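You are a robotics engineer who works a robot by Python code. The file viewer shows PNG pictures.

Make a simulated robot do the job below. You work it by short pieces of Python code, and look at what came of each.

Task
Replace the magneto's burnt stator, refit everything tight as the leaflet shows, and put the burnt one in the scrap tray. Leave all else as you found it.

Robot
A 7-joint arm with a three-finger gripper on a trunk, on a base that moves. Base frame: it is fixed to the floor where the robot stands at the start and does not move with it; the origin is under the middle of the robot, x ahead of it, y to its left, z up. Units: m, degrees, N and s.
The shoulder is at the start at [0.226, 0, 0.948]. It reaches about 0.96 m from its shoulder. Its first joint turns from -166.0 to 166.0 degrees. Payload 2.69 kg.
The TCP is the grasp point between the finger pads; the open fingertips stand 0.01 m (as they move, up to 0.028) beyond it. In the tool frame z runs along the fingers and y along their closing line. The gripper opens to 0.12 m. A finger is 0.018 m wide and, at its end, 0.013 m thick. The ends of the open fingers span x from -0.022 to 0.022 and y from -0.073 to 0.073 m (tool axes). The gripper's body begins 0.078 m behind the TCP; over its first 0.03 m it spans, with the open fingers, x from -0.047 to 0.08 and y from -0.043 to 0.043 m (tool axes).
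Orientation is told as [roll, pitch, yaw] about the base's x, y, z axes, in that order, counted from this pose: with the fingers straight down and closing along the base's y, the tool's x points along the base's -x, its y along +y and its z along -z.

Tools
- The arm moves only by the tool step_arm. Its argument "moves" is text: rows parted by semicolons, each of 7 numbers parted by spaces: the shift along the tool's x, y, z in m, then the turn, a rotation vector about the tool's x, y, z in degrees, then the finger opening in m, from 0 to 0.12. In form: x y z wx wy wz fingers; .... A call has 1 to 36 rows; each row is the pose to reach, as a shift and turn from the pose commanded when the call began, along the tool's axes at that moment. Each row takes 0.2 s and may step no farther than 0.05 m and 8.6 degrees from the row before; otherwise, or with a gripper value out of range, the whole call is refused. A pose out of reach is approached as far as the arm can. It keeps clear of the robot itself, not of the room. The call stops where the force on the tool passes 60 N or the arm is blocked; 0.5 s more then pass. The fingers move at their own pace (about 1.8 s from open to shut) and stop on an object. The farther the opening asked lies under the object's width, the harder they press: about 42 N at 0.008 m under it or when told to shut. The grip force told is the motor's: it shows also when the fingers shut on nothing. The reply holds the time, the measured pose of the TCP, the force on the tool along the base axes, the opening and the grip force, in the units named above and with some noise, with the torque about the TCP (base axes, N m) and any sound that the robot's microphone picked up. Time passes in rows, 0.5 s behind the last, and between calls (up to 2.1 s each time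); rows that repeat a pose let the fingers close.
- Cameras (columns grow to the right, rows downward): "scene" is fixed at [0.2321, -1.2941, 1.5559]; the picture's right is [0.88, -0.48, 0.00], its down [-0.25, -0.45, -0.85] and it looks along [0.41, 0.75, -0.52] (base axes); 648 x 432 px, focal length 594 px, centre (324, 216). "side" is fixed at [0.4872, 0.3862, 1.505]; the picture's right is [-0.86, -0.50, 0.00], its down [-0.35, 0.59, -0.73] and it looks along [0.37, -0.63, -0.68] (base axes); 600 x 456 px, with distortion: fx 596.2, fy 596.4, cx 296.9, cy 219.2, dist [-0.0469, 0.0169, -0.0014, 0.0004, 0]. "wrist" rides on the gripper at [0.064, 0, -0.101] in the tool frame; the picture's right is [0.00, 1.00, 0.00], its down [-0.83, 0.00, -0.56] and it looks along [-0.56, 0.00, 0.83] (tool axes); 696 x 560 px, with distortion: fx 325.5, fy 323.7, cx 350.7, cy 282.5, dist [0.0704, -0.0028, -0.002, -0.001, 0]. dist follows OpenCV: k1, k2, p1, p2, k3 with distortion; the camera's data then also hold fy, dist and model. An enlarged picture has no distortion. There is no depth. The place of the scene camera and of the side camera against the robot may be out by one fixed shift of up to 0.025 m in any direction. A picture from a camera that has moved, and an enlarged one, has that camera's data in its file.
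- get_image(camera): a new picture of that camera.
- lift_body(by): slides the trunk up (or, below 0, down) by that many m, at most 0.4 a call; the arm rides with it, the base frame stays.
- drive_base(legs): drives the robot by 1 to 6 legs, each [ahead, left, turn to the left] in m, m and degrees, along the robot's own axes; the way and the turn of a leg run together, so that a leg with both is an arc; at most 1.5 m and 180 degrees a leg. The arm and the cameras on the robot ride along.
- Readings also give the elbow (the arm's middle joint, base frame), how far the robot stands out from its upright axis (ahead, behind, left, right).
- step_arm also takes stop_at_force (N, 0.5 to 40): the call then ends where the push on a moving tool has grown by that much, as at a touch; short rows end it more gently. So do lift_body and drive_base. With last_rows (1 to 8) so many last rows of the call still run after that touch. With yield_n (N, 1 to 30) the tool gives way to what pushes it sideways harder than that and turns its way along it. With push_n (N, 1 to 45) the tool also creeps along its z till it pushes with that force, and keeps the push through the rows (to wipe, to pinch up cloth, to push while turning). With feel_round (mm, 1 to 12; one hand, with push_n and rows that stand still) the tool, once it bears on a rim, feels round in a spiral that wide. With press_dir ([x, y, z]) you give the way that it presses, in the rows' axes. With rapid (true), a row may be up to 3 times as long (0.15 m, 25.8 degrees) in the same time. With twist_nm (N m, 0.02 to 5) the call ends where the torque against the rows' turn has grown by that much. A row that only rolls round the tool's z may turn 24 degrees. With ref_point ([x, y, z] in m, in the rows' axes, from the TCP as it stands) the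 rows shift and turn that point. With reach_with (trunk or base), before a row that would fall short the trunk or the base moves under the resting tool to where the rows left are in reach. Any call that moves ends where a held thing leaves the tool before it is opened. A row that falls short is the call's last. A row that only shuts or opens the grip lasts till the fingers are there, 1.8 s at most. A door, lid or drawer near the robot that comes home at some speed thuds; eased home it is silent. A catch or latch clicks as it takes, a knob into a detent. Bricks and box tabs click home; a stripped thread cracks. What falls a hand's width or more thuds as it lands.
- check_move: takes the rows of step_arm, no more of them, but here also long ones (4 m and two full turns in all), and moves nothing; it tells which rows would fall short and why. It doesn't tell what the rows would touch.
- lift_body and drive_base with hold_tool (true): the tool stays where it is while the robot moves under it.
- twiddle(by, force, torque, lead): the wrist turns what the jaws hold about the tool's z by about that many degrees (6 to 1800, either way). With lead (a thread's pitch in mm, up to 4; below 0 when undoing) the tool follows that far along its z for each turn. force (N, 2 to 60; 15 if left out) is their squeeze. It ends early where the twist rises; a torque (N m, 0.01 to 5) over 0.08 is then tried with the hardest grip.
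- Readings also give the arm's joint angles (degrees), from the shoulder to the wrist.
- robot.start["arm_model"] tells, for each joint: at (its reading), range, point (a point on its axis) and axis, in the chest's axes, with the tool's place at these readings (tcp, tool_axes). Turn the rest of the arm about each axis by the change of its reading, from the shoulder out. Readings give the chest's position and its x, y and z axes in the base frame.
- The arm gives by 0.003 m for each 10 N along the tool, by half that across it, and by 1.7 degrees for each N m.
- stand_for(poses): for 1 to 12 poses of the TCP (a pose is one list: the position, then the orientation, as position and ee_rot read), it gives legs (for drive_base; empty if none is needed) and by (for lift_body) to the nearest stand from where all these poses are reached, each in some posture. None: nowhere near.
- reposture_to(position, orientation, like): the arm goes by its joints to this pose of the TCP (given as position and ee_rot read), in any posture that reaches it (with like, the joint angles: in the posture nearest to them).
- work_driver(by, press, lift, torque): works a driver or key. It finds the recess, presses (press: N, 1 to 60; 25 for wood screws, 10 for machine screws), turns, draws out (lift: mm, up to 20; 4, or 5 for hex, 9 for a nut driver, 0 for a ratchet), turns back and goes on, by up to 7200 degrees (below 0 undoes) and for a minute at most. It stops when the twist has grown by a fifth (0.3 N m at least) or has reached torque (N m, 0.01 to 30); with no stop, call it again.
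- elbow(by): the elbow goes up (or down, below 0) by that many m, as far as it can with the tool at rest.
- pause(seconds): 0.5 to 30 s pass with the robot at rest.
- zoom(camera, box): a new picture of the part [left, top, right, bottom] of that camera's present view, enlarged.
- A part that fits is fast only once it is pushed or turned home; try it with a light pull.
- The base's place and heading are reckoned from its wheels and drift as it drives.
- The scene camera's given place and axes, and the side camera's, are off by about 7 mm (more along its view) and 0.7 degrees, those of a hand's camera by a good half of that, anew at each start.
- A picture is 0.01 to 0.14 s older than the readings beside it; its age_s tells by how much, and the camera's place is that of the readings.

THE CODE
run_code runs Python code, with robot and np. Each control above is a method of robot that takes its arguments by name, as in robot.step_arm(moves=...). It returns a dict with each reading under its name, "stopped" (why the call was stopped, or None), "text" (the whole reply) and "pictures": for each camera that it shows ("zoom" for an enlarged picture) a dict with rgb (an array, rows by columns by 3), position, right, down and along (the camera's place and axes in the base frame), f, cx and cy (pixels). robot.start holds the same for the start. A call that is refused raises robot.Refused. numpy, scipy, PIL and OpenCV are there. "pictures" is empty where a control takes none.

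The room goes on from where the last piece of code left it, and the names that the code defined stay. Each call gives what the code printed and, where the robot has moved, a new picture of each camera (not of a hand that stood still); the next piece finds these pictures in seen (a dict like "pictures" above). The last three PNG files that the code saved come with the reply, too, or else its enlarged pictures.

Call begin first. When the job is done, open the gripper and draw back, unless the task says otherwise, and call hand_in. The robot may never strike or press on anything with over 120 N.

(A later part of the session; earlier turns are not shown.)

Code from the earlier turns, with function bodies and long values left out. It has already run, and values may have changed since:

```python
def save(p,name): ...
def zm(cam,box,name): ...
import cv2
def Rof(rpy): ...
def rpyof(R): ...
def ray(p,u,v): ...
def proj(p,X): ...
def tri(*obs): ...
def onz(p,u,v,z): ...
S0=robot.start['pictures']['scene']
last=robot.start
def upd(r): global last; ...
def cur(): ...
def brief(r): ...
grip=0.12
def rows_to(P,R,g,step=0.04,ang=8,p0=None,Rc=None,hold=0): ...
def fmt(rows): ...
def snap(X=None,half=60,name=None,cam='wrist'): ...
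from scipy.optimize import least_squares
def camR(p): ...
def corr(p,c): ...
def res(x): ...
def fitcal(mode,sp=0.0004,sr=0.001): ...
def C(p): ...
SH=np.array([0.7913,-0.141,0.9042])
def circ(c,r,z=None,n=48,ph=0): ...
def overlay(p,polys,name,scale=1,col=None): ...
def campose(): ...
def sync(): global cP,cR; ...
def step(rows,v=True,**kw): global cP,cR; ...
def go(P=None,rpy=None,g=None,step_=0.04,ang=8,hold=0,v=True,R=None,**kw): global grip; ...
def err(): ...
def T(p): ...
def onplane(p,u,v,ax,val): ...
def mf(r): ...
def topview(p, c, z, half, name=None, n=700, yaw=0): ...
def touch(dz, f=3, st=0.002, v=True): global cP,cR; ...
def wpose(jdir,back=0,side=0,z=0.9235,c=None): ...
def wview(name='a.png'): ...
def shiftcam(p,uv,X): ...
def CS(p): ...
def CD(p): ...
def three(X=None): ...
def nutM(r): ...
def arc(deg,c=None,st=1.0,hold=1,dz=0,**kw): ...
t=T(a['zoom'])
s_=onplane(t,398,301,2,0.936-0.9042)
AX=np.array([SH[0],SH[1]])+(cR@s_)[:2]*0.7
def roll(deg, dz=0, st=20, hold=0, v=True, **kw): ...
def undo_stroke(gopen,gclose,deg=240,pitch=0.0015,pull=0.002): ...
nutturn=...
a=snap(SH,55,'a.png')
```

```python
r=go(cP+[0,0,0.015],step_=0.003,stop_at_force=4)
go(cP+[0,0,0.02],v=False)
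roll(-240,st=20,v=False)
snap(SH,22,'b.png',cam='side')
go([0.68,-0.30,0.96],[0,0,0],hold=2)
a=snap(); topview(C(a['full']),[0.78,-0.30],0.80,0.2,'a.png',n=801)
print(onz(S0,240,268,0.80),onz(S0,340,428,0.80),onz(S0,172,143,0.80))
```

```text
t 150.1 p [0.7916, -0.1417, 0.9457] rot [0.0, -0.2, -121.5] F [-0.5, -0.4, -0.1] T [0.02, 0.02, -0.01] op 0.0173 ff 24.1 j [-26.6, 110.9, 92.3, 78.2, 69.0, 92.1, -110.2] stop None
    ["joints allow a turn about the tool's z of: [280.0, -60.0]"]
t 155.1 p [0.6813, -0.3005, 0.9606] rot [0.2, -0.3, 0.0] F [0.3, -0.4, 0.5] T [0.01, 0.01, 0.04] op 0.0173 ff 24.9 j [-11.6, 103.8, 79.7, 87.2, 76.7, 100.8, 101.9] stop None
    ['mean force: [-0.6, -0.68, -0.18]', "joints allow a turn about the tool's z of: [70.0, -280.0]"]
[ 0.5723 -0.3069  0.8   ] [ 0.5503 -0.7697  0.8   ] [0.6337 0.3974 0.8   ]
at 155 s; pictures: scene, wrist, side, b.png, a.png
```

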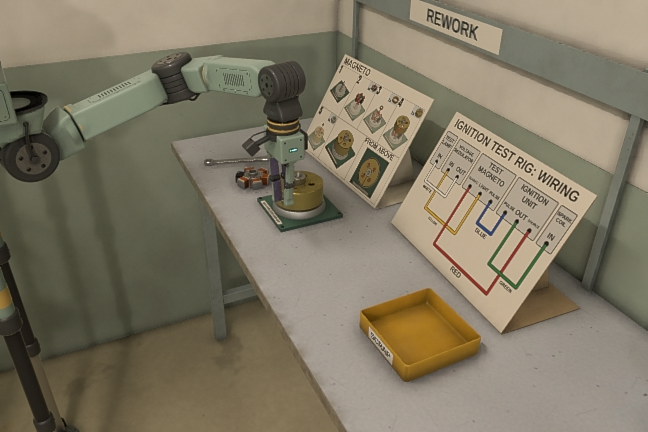

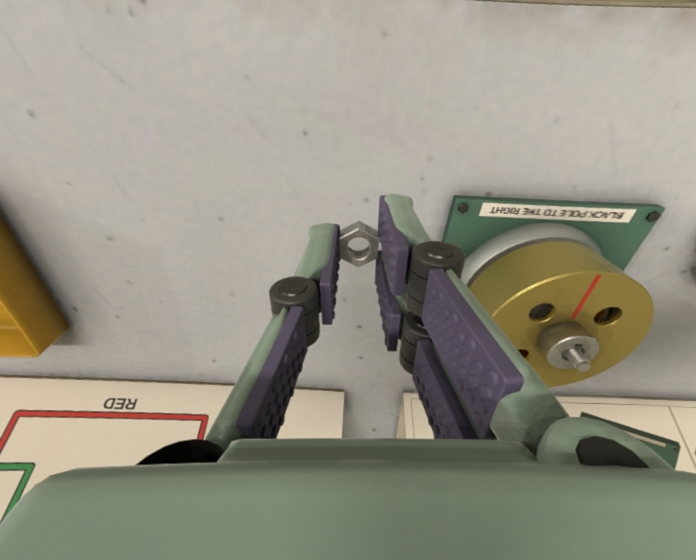

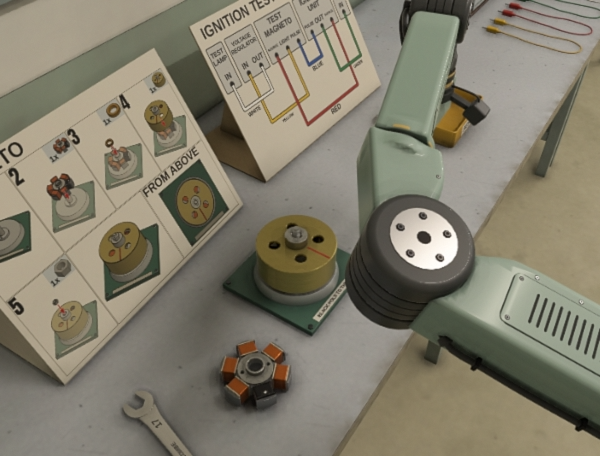

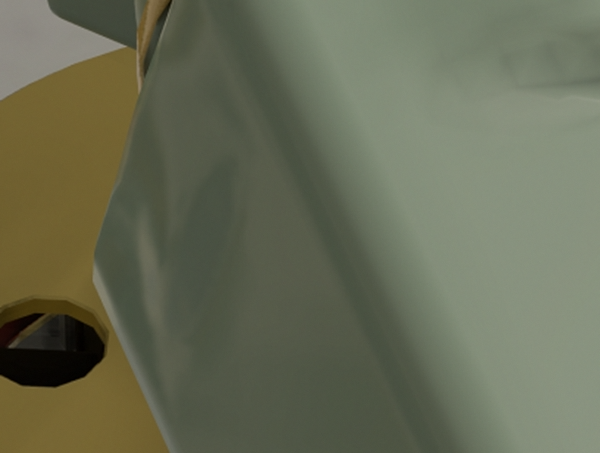

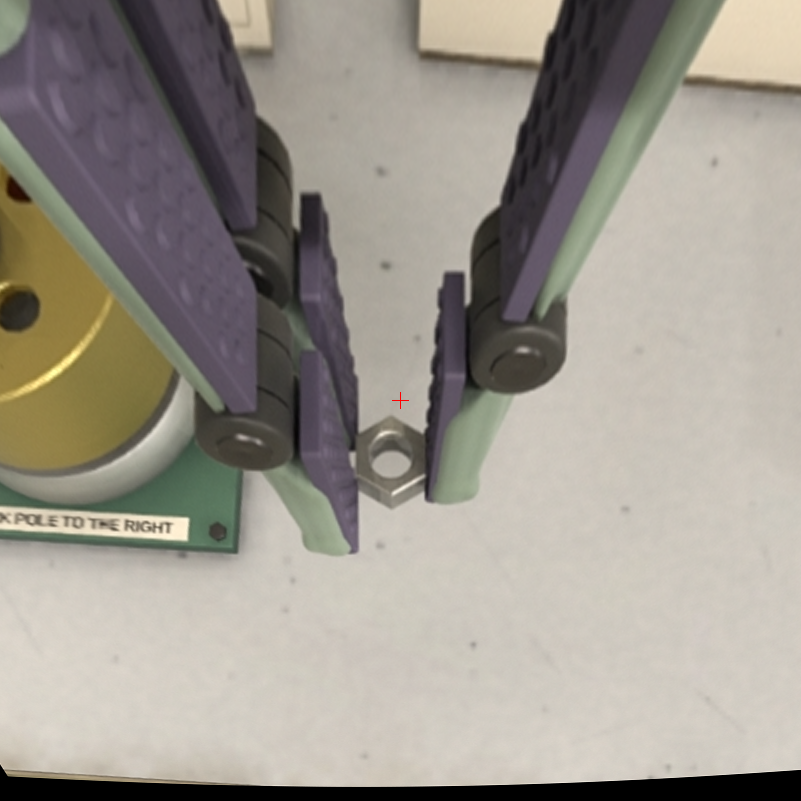

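```python
nuthand=snap(cP+cR@[0,0,0.022],45,'a.png')
NUT=np.array([0.66,-0.26])
go([*NUT,0.85],[0,0,0],v=False)
go([*NUT,0.836],step_=0.01,v=False)
touch(0.012,f=2.5,st=0.001)
NUTZ=cP[2]
go(g=0.03,hold=1,v=False)
snap(cP+cR@[0,0,0.022],45,'b.png')
go(cP+[0,0,0.04],step_=0.015,v=False)
go([0.70,-0.22,0.97],v=False)
go([*AX,0.97],[0,0,-3.5],g=0.06,hold=2)
a=snap(SH-[0,0,0.01],45,'c.png')
```

```text
touch [ 0.66   -0.26    0.8286] [0.6611, -0.261, 0.8287] [0.4, 0.4, 1.0] [-0.01, 0.04, 0.01]
t 163.4 p [0.7922, -0.1415, 0.9697] rot [0.1, -0.2, -3.3] F [-0.2, 0.0, -0.1] T [0.03, 0.0, -0.02] op 0.0597 ff 0.1 j [-25.9, 105.2, 81.9, 76.5, 76.9, 101.1, 130.3] stop None
    ['mean force: [0.67, 0.26, -0.15]', "joints allow a turn about the tool's z of: [40.0, -310.0]"]
at 163 s; pictures: scene, wrist, side, a.png, b.png, c.png
```

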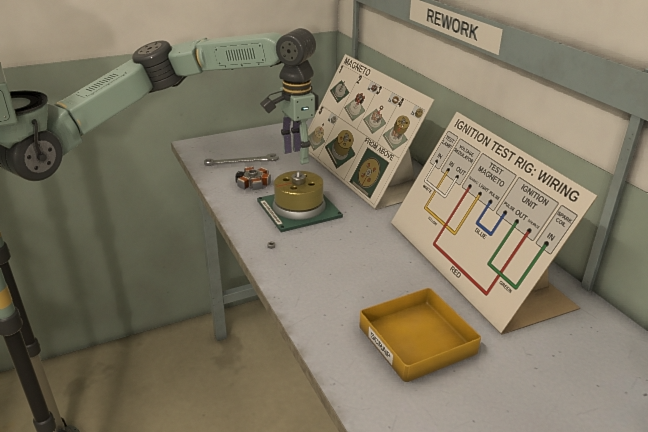

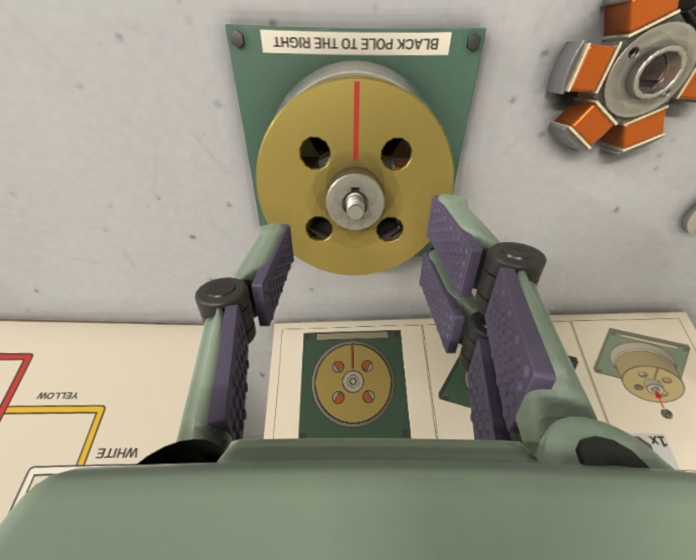

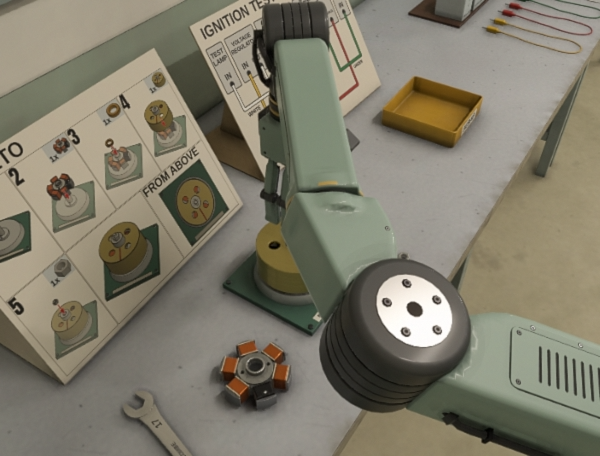

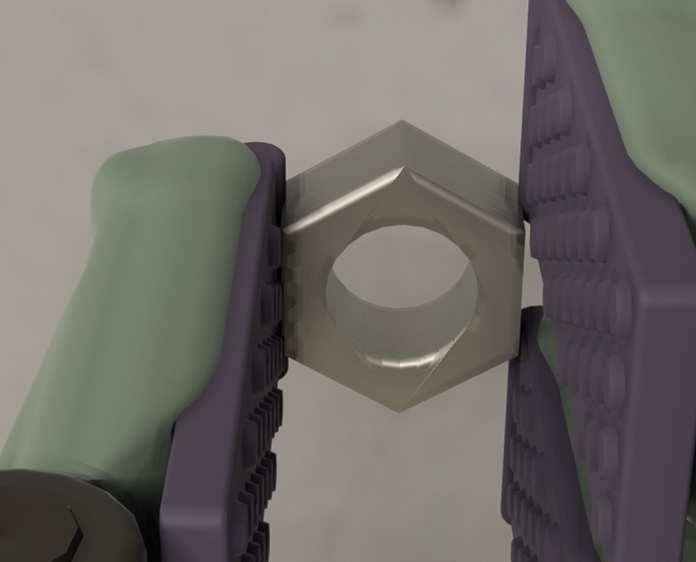

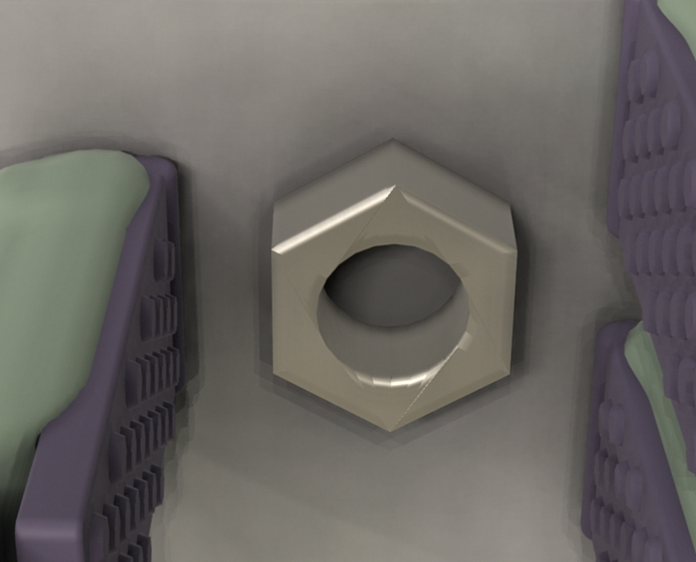

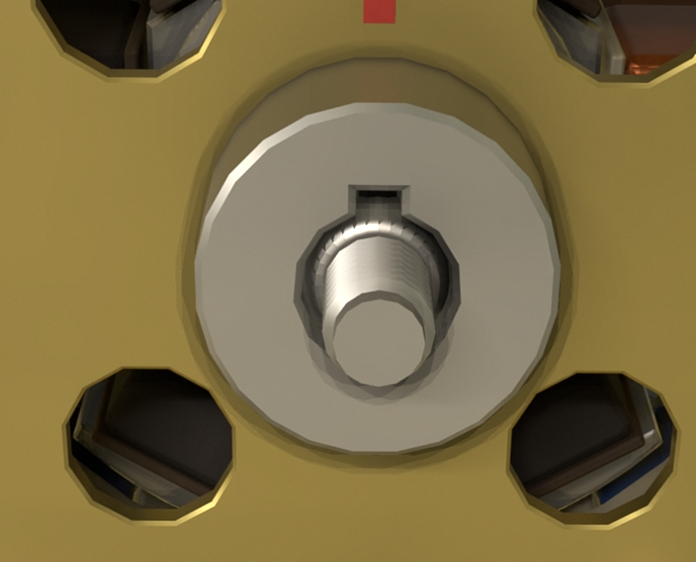

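```python
go([*AX,0.93],g=0.046,hold=1,v=False)
a=snap(SH-[0,0,0.01],70,'a.png'); t=T(a['zoom'])
def findcirc(t,c0,r,z,sign=0,band=0.0015,n=90,amin=0,amax=360):
    # fit a circle's centre on plane z (frame of t) by strongest radial edge
    g=cv2.GaussianBlur(np.asarray(t['rgb']).astype(np.float32),(0,0),1.0)
    A=np.radians(np.linspace(amin,amax,n,endpoint=False)); rr=np.linspace(r-band,r+band,61)
    c=np.array(c0[:2],float)
    for it in range(3):
        X=np.stack([c[0]+np.outer(np.cos(A),rr),c[1]+np.outer(np.sin(A),rr),np.full((n,61),z)],-1)
        uv=proj(t,X.reshape(-1,3)).reshape(n,61,2).astype(np.float32)
        s=cv2.remap(g,uv[...,0],uv[...,1],cv2.INTER_LINEAR); e=np.linalg.norm(np.gradient(s,axis=1),axis=2)
        k=e.argmax(1); pts=X[np.arange(n),k,:2]; w=e.max(1)>0.8
        f=least_squares(lambda x:(np.linalg.norm(pts[w]-x[:2],axis=1)-x[2])*1000,[*c,r],loss='cauchy',f_scale=0.12,x_scale=0.001)
        c=f.x[:2]
    return f.x,float(np.mean(np.abs(f.fun)<0.2))
print(findcirc(t,[0,0],0.017,0.93-0.8915))
touch(0.03,f=3)
go(cP+[0,0,0.001],v=False,hold=1)
a=snap(SH-[0,0,0.01],90,'b.png'); t=T(a['zoom']); print(findcirc(t,[0,0],0.017,cP[2]-0.8915)); err()
```

```text
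(array([ 0.0011, -0.002 ,  0.0166]), 0.8222222222222222)
touch [ 0.7911 -0.1412  0.9065] [0.7911, -0.1409, 0.9072] [-0.1, 1.0, 0.3] [0.03, -0.02, -0.03]
(array([ 0.0002, -0.0004,  0.0167]), 0.6666666666666666)
cam-cmd mm [-0.9  0.8 -0.3] read-cmd [ 1.3 -1.  -0.3] cam rpy [ 0.11 -0.08 -3.29] cmd rpy [ 0.   0.  -3.5]
at 168 s; pictures: scene, wrist, side, a.png, b.png
```

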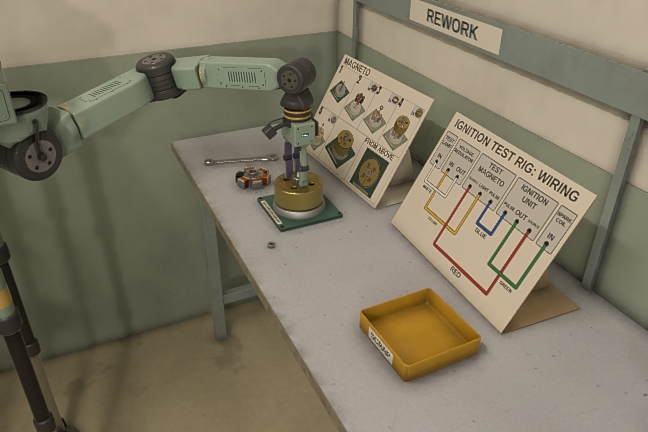

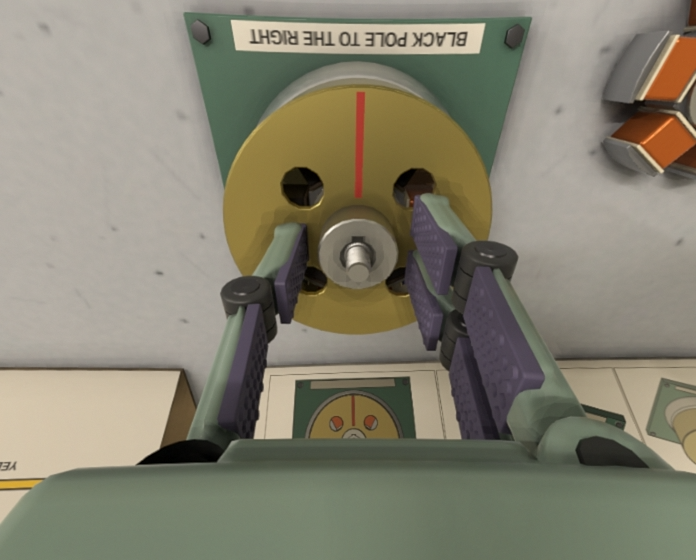

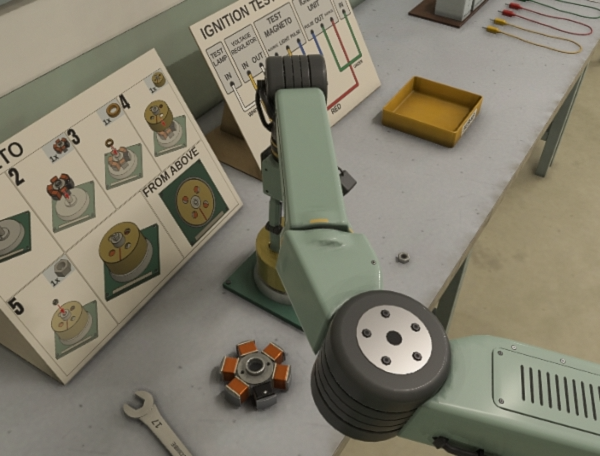

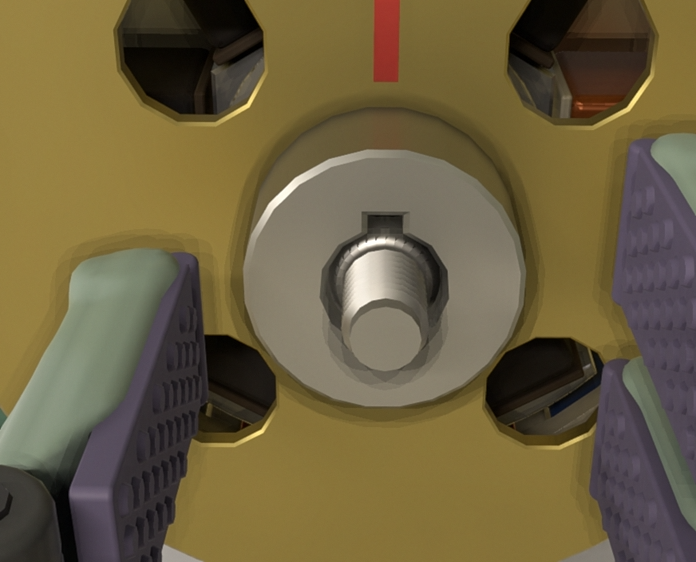

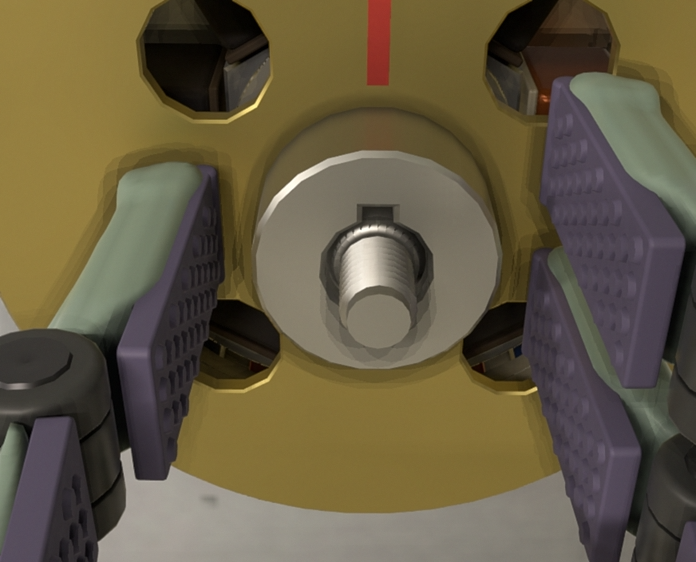

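```python
go(cP+[0,0,0.0007],v=False)
go(g=0.0,hold=2)
FWGRIP=(cP.copy(),cR.copy())
fw0=snap(cP+cR@[0,0,0.02],130,'a.png')
for k in range(6):
    r=go(cP+[0,0,0.003],step_=0.0015,hold=2,v=False); print('%.4f'%cP[2],r['position'],mf(r),r['torque'],r['opening'],r['stopped'])
    if abs(mf(r)[2])>35: break
fw1=snap(cP+cR@[0,0,0.02],130,'b.png'); snap(SH-[0,0,0.03],45,'c.png',cam='scene');
```

```text
t 169.7 p [0.792, -0.1427, 0.9077] rot [-0.1, -0.1, -3.4] F [0.6, -2.2, 0.2] T [0.0, 0.0, -0.03] op 0.0331 ff 41.9 j [-27.1, 100.6, 85.2, 80.8, 80.3, 96.2, 128.7] stop None
    ['mean force: [0.18, -1.15, -0.03]', "joints allow a turn about the tool's z of: [40.0, -310.0]"]
0.9112 [0.7921, -0.1427, 0.9077] [-1.51 -3.12 -6.23] [-0.09, -0.05, -0.05] 0.0331 None
0.9142 [0.7922, -0.1427, 0.9078] [ -1.69  -3.35 -11.79] [-0.05, -0.01, -0.04] 0.0331 None
0.9172 [0.7925, -0.1415, 0.9098] [ -1.9   -3.18 -11.91] [-0.05, 0.03, -0.01] 0.0331 None
0.9202 [0.7918, -0.1435, 0.9139] [ -2.56  -2.14 -11.95] [-0.05, 0.03, 0.0] 0.0331 None
0.9232 [0.7918, -0.1412, 0.9188] [ -0.89  -1.14 -11.47] [-0.07, -0.03, 0.03] 0.0331 None
0.9262 [0.7915, -0.1416, 0.9214] [ -2.96  -1.35 -11.98] [-0.03, 0.06, 0.01] 0.0331 None
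at 175 s; pictures: scene, wrist, side, a.png, b.png, c.png
```

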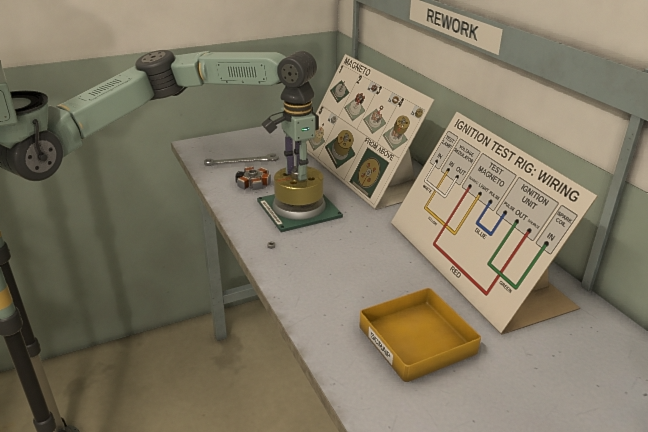

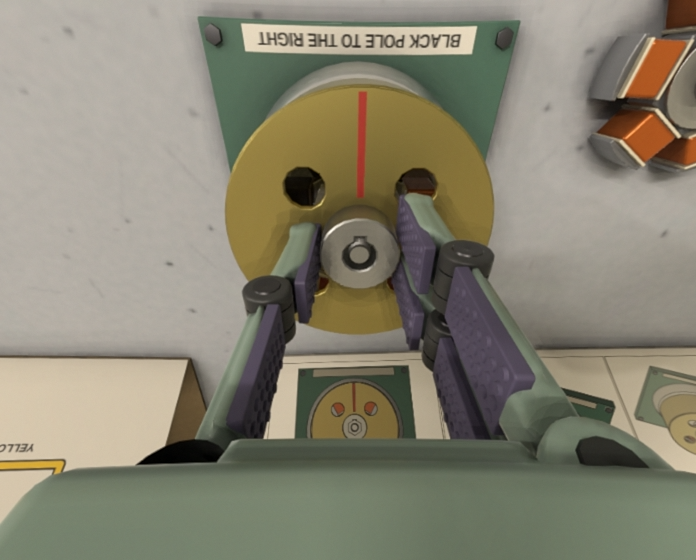

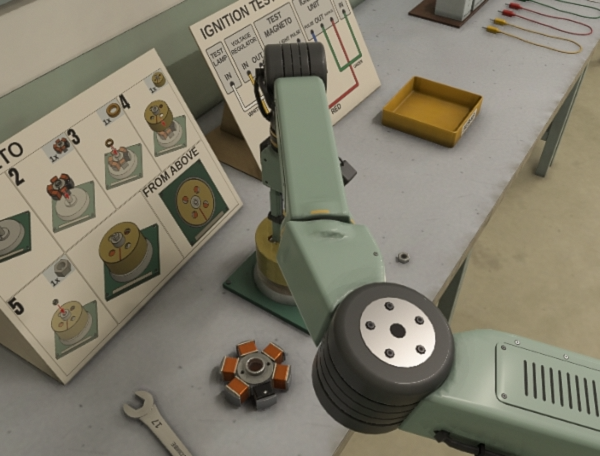

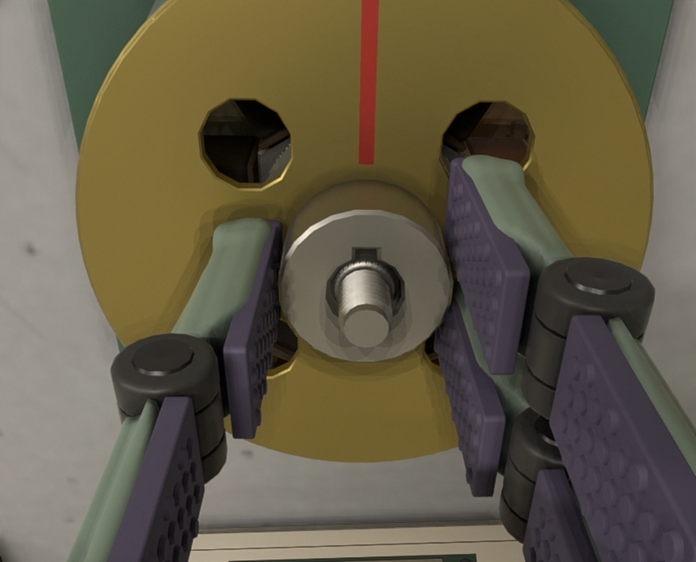

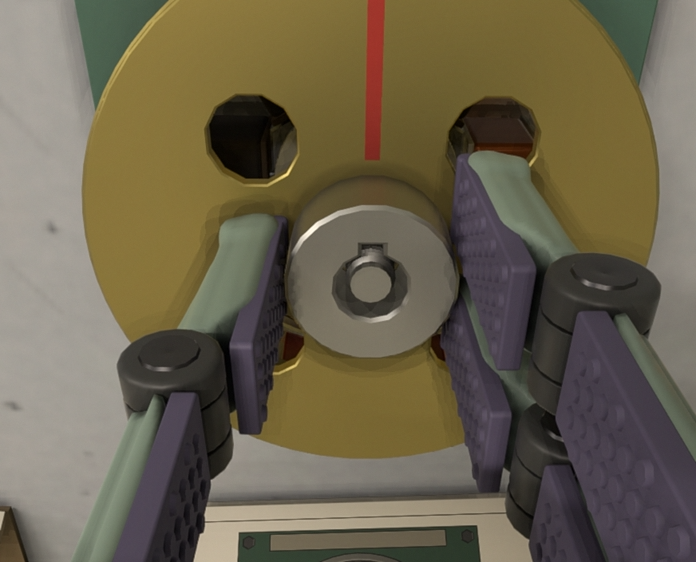

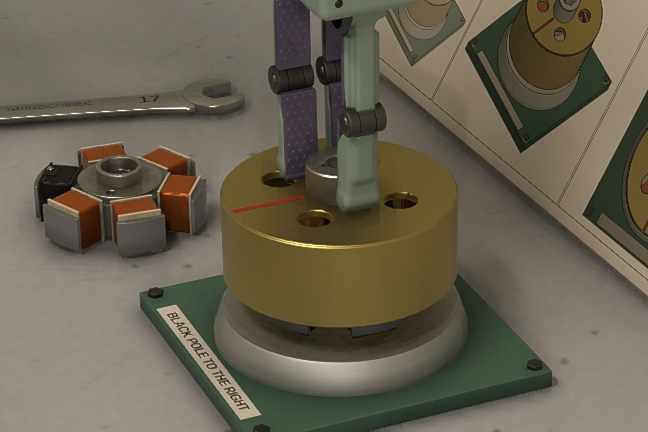

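```python
fwlog=[]
for k in range(8):
    r=go(cP+[0,0,0.01],step_=0.003,hold=2,v=False); print('%.4f'%cP[2],r['position'],campose()[0],r['ee_rot'],mf(r),r['torque'],r['opening'],r['stopped'])
    fwlog.append((cP.copy(),r['position'],snap()))
    if abs(mf(r)[2])>35: break
fw2=snap(cP+cR@[0,0,0.02],130,'b.png'); snap(SH-[0,0,0.0],55,'c.png',cam='scene');
```

```text
0.9362 [0.7929, -0.1427, 0.9339] [ 0.7926 -0.1416  0.9343] [0.0, -0.1, -3.3] [  0.13   0.01 -10.94] [-0.02, -0.03, 0.01] 0.0331 None
0.9462 [0.7919, -0.1419, 0.9461] [ 0.7921 -0.1413  0.945 ] [0.0, -0.1, -3.3] [  0.03   0.2  -10.75] [0.03, -0.01, -0.01] 0.0331 None
0.9562 [0.7907, -0.1423, 0.9569] [ 0.7913 -0.1416  0.9544] [0.0, -0.1, -3.3] [ -0.54  -0.3  -10.94] [0.02, -0.01, 0.04] 0.0331 None
0.9662 [0.7922, -0.143, 0.9662] [ 0.792  -0.1416  0.9659] [0.0, -0.1, -3.3] [ -0.04  -0.35 -10.95] [0.0, 0.0, -0.01] 0.0331 None
0.9762 [0.7927, -0.1421, 0.9752] [ 0.7931 -0.1408  0.9745] [0.0, -0.1, -3.3] [  0.04  -0.18 -11.35] [0.02, 0.02, 0.0] 0.0331 None
0.9862 [0.7919, -0.1417, 0.9859] [ 0.7907 -0.1407  0.9854] [0.0, -0.1, -3.3] [  0.02  -0.23 -10.64] [0.03, 0.01, 0.0] 0.0331 None
0.9962 [0.7914, -0.1414, 0.9955] [ 0.7907 -0.1412  0.9954] [0.0, -0.1, -3.3] [  0.03  -0.07 -10.7 ] [0.02, 0.01, -0.02] 0.0331 None
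1.0062 [0.7909, -0.1411, 1.0052] [ 0.792  -0.1419  1.0064] [0.0, -0.1, -3.3] [ -0.37  -0.41 -10.79] [-0.02, 0.0, 0.03] 0.0331 None
at 186 s; pictures: scene, wrist, side, b.png, c.png
```

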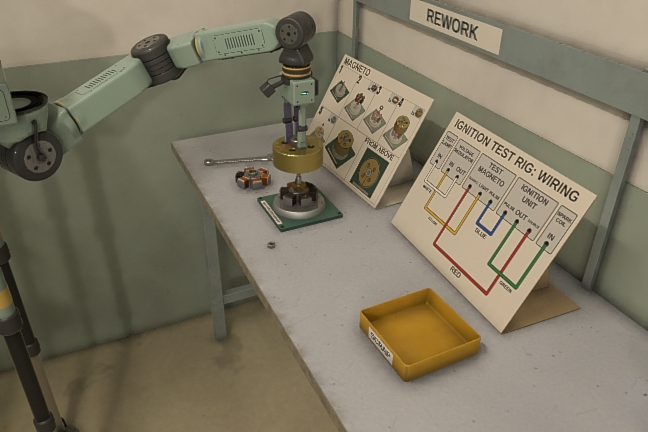

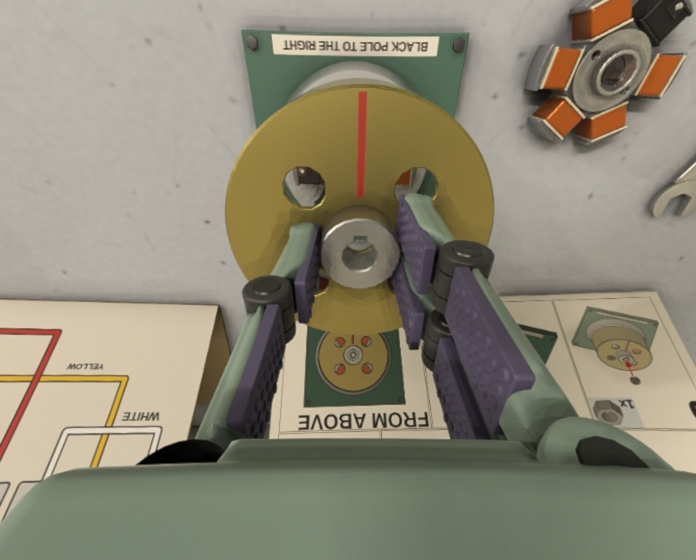

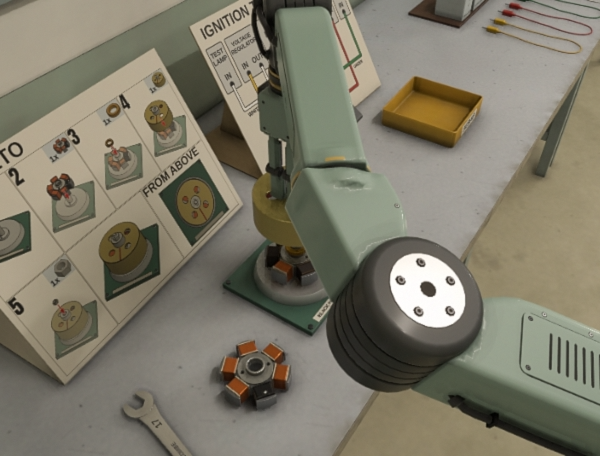

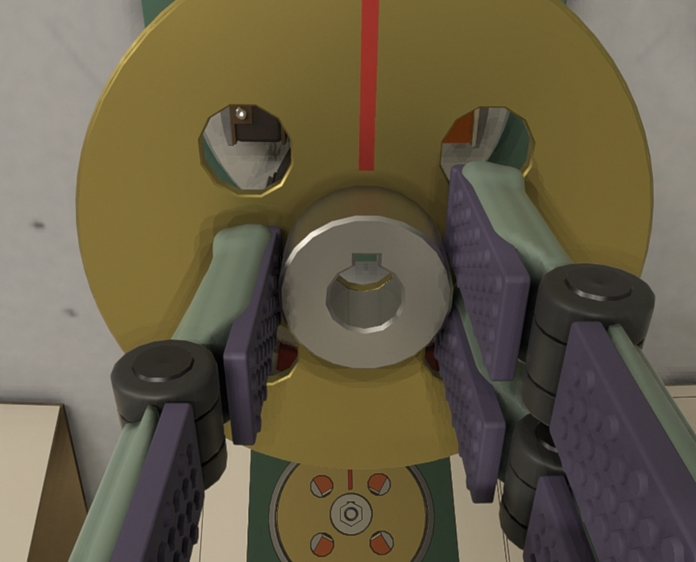

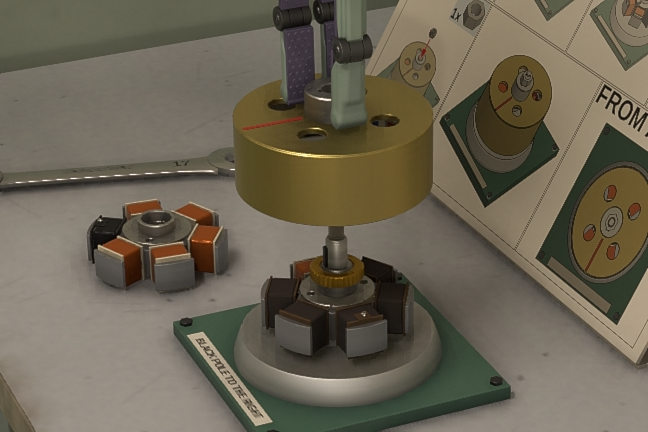

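```python
FW=np.array([0.765,-0.345])
go([*FW,1.006],step_=0.015,v=False)
go([*FW,0.895],step_=0.012,hold=1)
touch(0.035,f=6,st=0.002)
for k in range(5):
    r=go(cP-[0,0,0.001],hold=2,v=False); print(cP[2],r['position'],mf(r))
    if mf(r)[2]>-1.5: break
snap([*FW,0.84],55,'c.png',cam='scene');
```

```text
t 192.2 p [0.7671, -0.345, 0.8943] rot [0.0, -0.1, -3.3] F [-0.1, -0.3, -11.6] T [0.01, -0.03, -0.03] op 0.0331 ff 41.5 j [0.3, 100.3, 89.4, 63.7, 81.1, 95.0, 118.8] stop None
    ["joints allow a turn about the tool's z of: [50.0, -300.0]"]
touch [ 0.765  -0.345   0.8786] [0.7679, -0.3452, 0.8798] [0.1, 0.6, -10.1] [-0.04, -0.03, -0.01]
0.877644537925097 [0.7676, -0.3449, 0.8798] [ 0.56 -0.63 -7.83]
0.876644537925097 [0.7675, -0.3453, 0.8798] [ 0.45  1.85 -5.27]
0.875644537925097 [0.7674, -0.3454, 0.8798] [ 2.5  -0.68 -2.52]
0.874644537925097 [0.7672, -0.3466, 0.8779] [ 2.61 -0.95 -1.27]
at 198 s; pictures: scene, wrist, side, c.png
```

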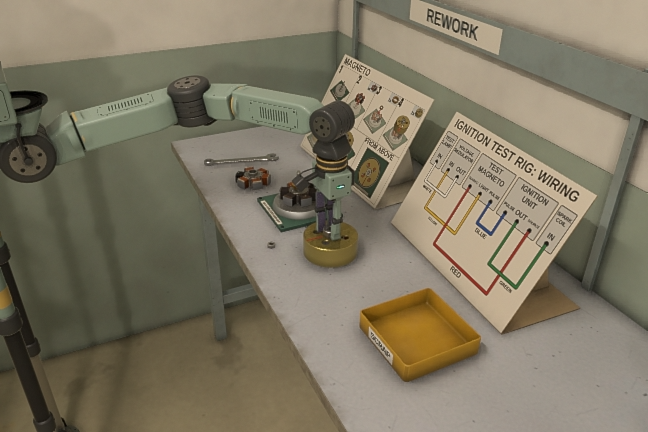

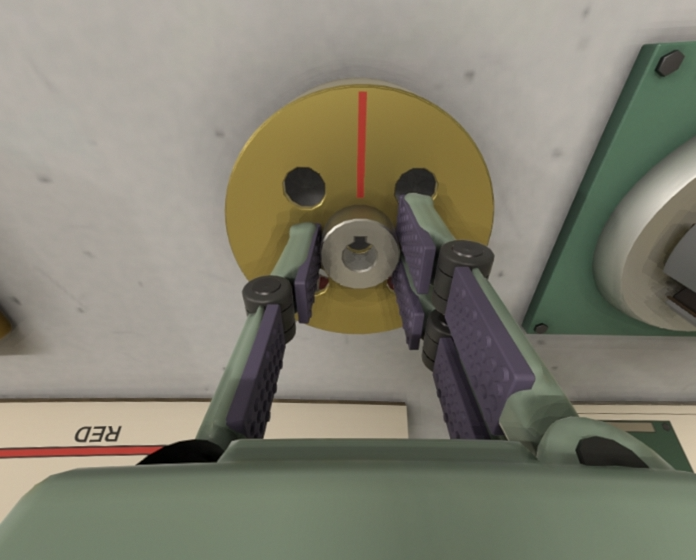

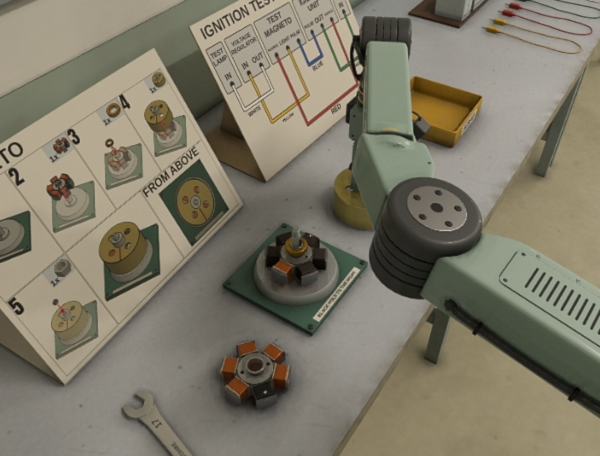

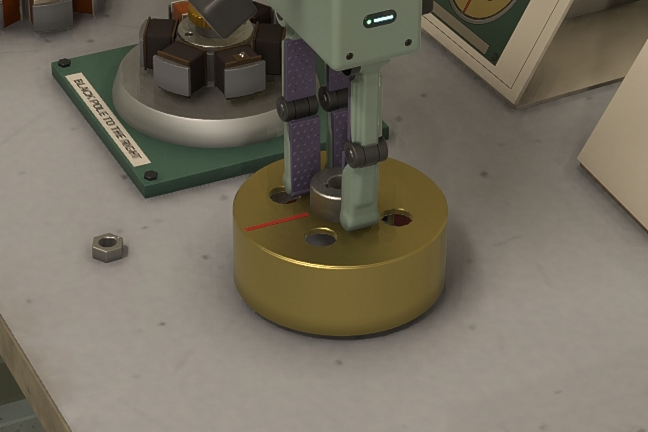

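```python
go(cP+[0,0,0.001],g=0.05,hold=1)
FWPLACE=(cP.copy(),cR.copy())
go([cP[0],cP[1],0.96],step_=0.02,v=False)
go([*AX,0.96],[0,0,-3.5],g=0.12,v=False)
go([*AX,0.93],hold=2)
ST=[snap(SH-[0,0,0.045],110,'a.png')]
go([0.775,AX[1],0.93],[0,-30,-3.5],hold=2)
ST.append(snap(SH-[0,0,0.035],90,'b.png'))
snap(SH-[0,0,0.04],25,'c.png',cam='scene');
```

```text
t 199.0 p [0.7667, -0.3456, 0.8766] rot [0.0, -0.1, -3.3] F [-0.4, -0.3, 2.8] T [0.06, 0.04, 0.02] op 0.0501 ff 0.2 j [0.1, 99.0, 90.2, 64.4, 81.9, 93.7, 118.6] stop None
    ["joints allow a turn about the tool's z of: [50.0, -290.0]"]
t 203.4 p [0.7934, -0.1422, 0.9309] rot [0.2, -0.1, -3.3] F [-0.8, -0.4, 0.2] T [-0.02, -0.03, -0.04] op 0.1194 ff 0.0 j [-26.5, 102.4, 84.2, 79.2, 78.9, 98.0, 129.2] stop None
    ['mean force: [-0.11, -0.28, -0.96]', "joints allow a turn about the tool's z of: [40.0, -310.0]"]
t 204.6 p [0.7747, -0.1413, 0.9285] rot [-0.2, -30.3, -3.1] F [0.3, 0.6, 0.4] T [-0.01, -0.01, 0.0] op 0.1194 ff 0.1 j [-40.3, 104.9, 84.2, 111.5, 102.7, 79.2, 108.3] stop None
    ['mean force: [-0.35, 0.04, -0.19]', "joints allow a turn about the tool's z of: [60.0, -300.0]"]
at 205 s; pictures: scene, wrist, side, a.png, b.png, c.png
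```

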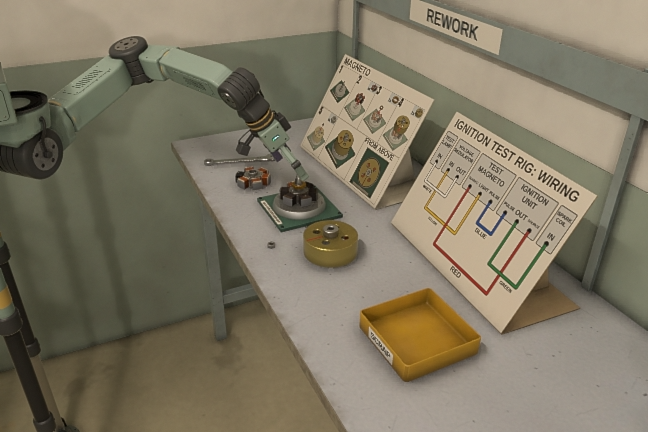

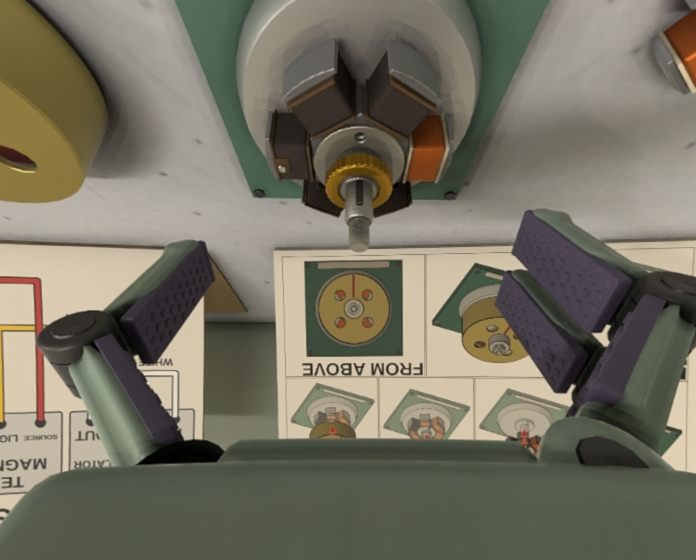

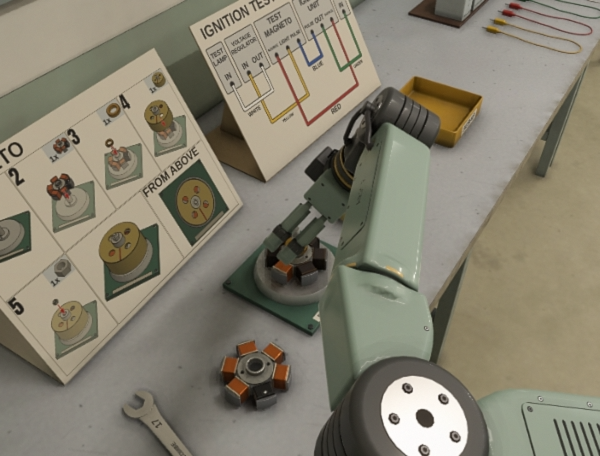

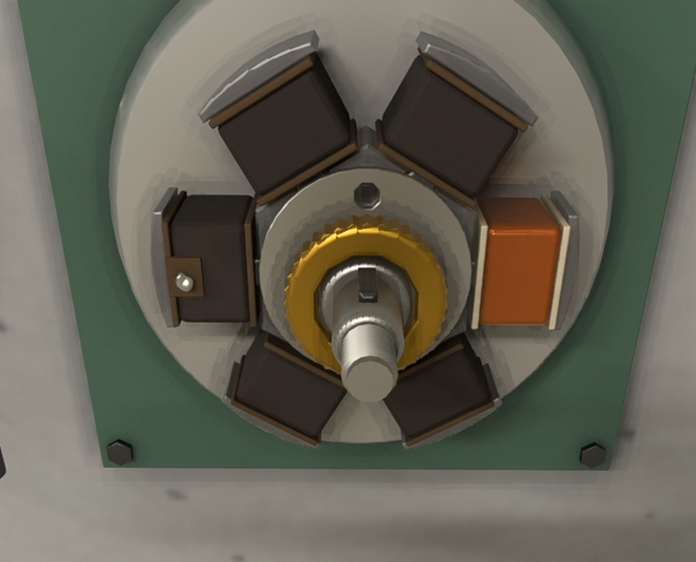

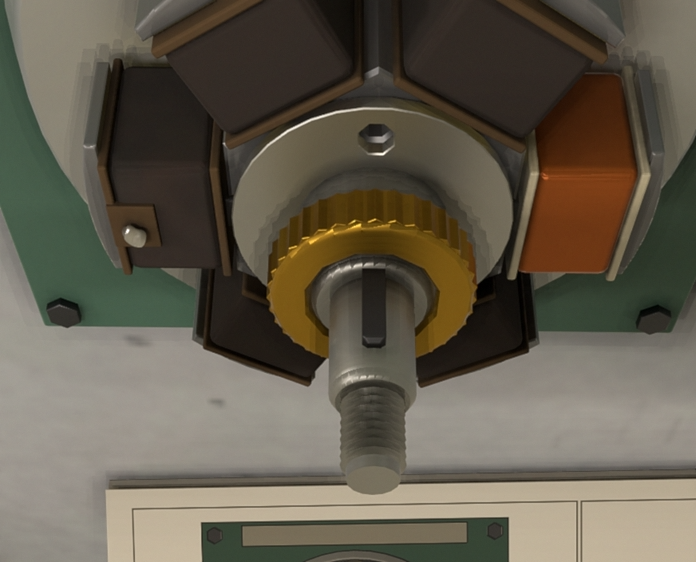

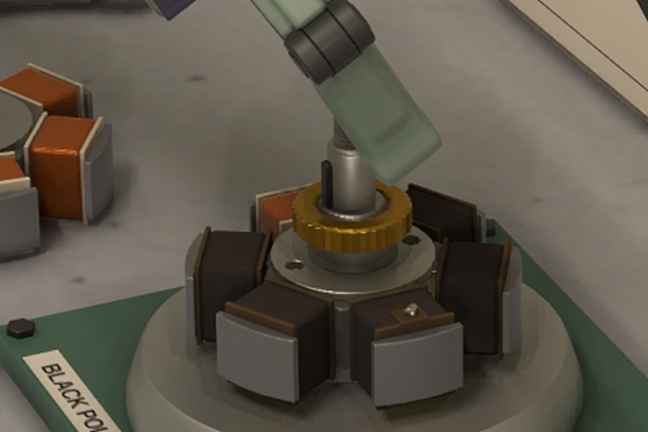

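```python
Z0,Z1=C(ST[0]['zoom']),C(ST[1]['zoom'])
print('shaft',tri((Z0,369,379),(Z1,374,480)))
print('hole',tri((Z0,368,195),(Z1,376,138)))
print('tab',tri((Z0,185,283),(Z1,136,237)))
print('key top',tri((Z0,368,298),(Z1,374,343)))
print('ring front top',tri((Z0,367,227),(Z1,374,224)),'ring inner front',tri((Z0,367,256),(Z1,374,254)))
print('shoulder front',tri((Z0,368,316),(Z1,374,374)))
print('pole corner',tri((Z0,317,48),(Z1,138,38)))
print('orange',tri((Z0,559,228),(Z1,641,172)),tri((Z0,484,228),(Z1,531,172)))
for i,Zq in enumerate([Z0,Z1]):
    overlay(Zq,[circ(SH,0.016,0.868),circ(SH,0.016,0.861),circ(SH,0.023,0.853),circ(SH,0.0485,0.850),circ(SH,0.007,0.889)],'ab'[i]+'.png')
```

```text
shaft (array([ 0.7899, -0.1408,  0.9064]), [0.0002, 0.0002])
hole (array([ 0.7729, -0.1395,  0.8568]), [0.0001, 0.0001])
tab (array([ 0.789 , -0.1796,  0.8587]), [0.0, 0.0])
key top (array([ 0.7832, -0.1404,  0.8871]), [0.0001, 0.0001])
ring front top (array([ 0.7747, -0.14  ,  0.8723]), [0.0, 0.0]) ring inner front (array([ 0.7803, -0.1402,  0.8726]), [0.0001, 0.0001])
shoulder front (array([ 0.7849, -0.1405,  0.8914]), [0.0001, 0.0001])
pole corner (array([ 0.7387, -0.1555,  0.8849]), [0.0092, 0.0092])
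orange (array([ 0.7822, -0.0986,  0.8555]), [0.0005, 0.0005]) (array([ 0.7814, -0.1152,  0.8556]), [0.0002, 0.0002])
at 205 s; pictures: a.png, b.png
```

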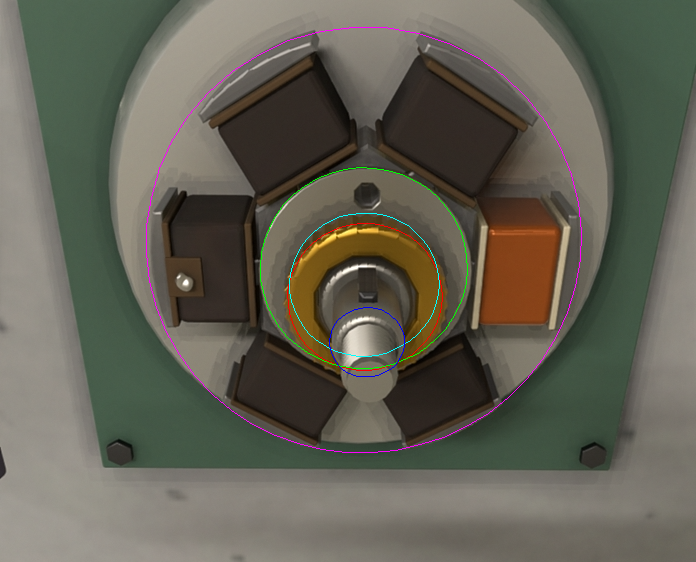

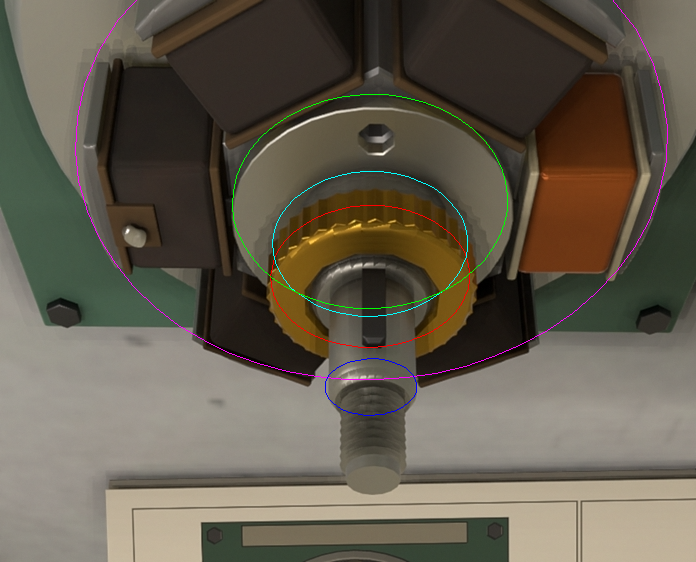

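```python
go([*AX,0.945],[0,0,-3.5],v=False)
go(g=0.042,v=False)
go([*AX,0.90],step_=0.012,hold=1,v=False)
a=snap(SH-[0,0,0.035],70,'a.png'); t=T(a['zoom']); print(findcirc(t,[0,0],0.0232,0.90-0.8545,amin=-70,amax=70))
touch(0.025,f=3)
snap(SH-[0,0,0.035],22,'c.png',cam='scene');
a=snap(SH-[0,0,0.035],70,'b.png'); t=T(a['zoom']); print(findcirc(t,[0,0],0.016,cP[2]-0.870)); err()
```

```text
(array([-0.0003, -0.0005,  0.0236]), 0.9888888888888889)
touch [ 0.7911 -0.1412  0.8862] [0.7927, -0.141, 0.886] [0.0, 0.6, -0.2] [0.03, 0.04, 0.0]
(array([-0.0007, -0.0001,  0.0164]), 0.3977272727272727)
cam-cmd mm [ 1.9 -0.9  0.1] read-cmd [ 1.6  0.2 -0.2] cam rpy [ 0.1  -0.07 -3.4 ] cmd rpy [ 0.  -0.  -3.5]
at 211 s; pictures: scene, wrist, side, a.png, c.png, b.png
```

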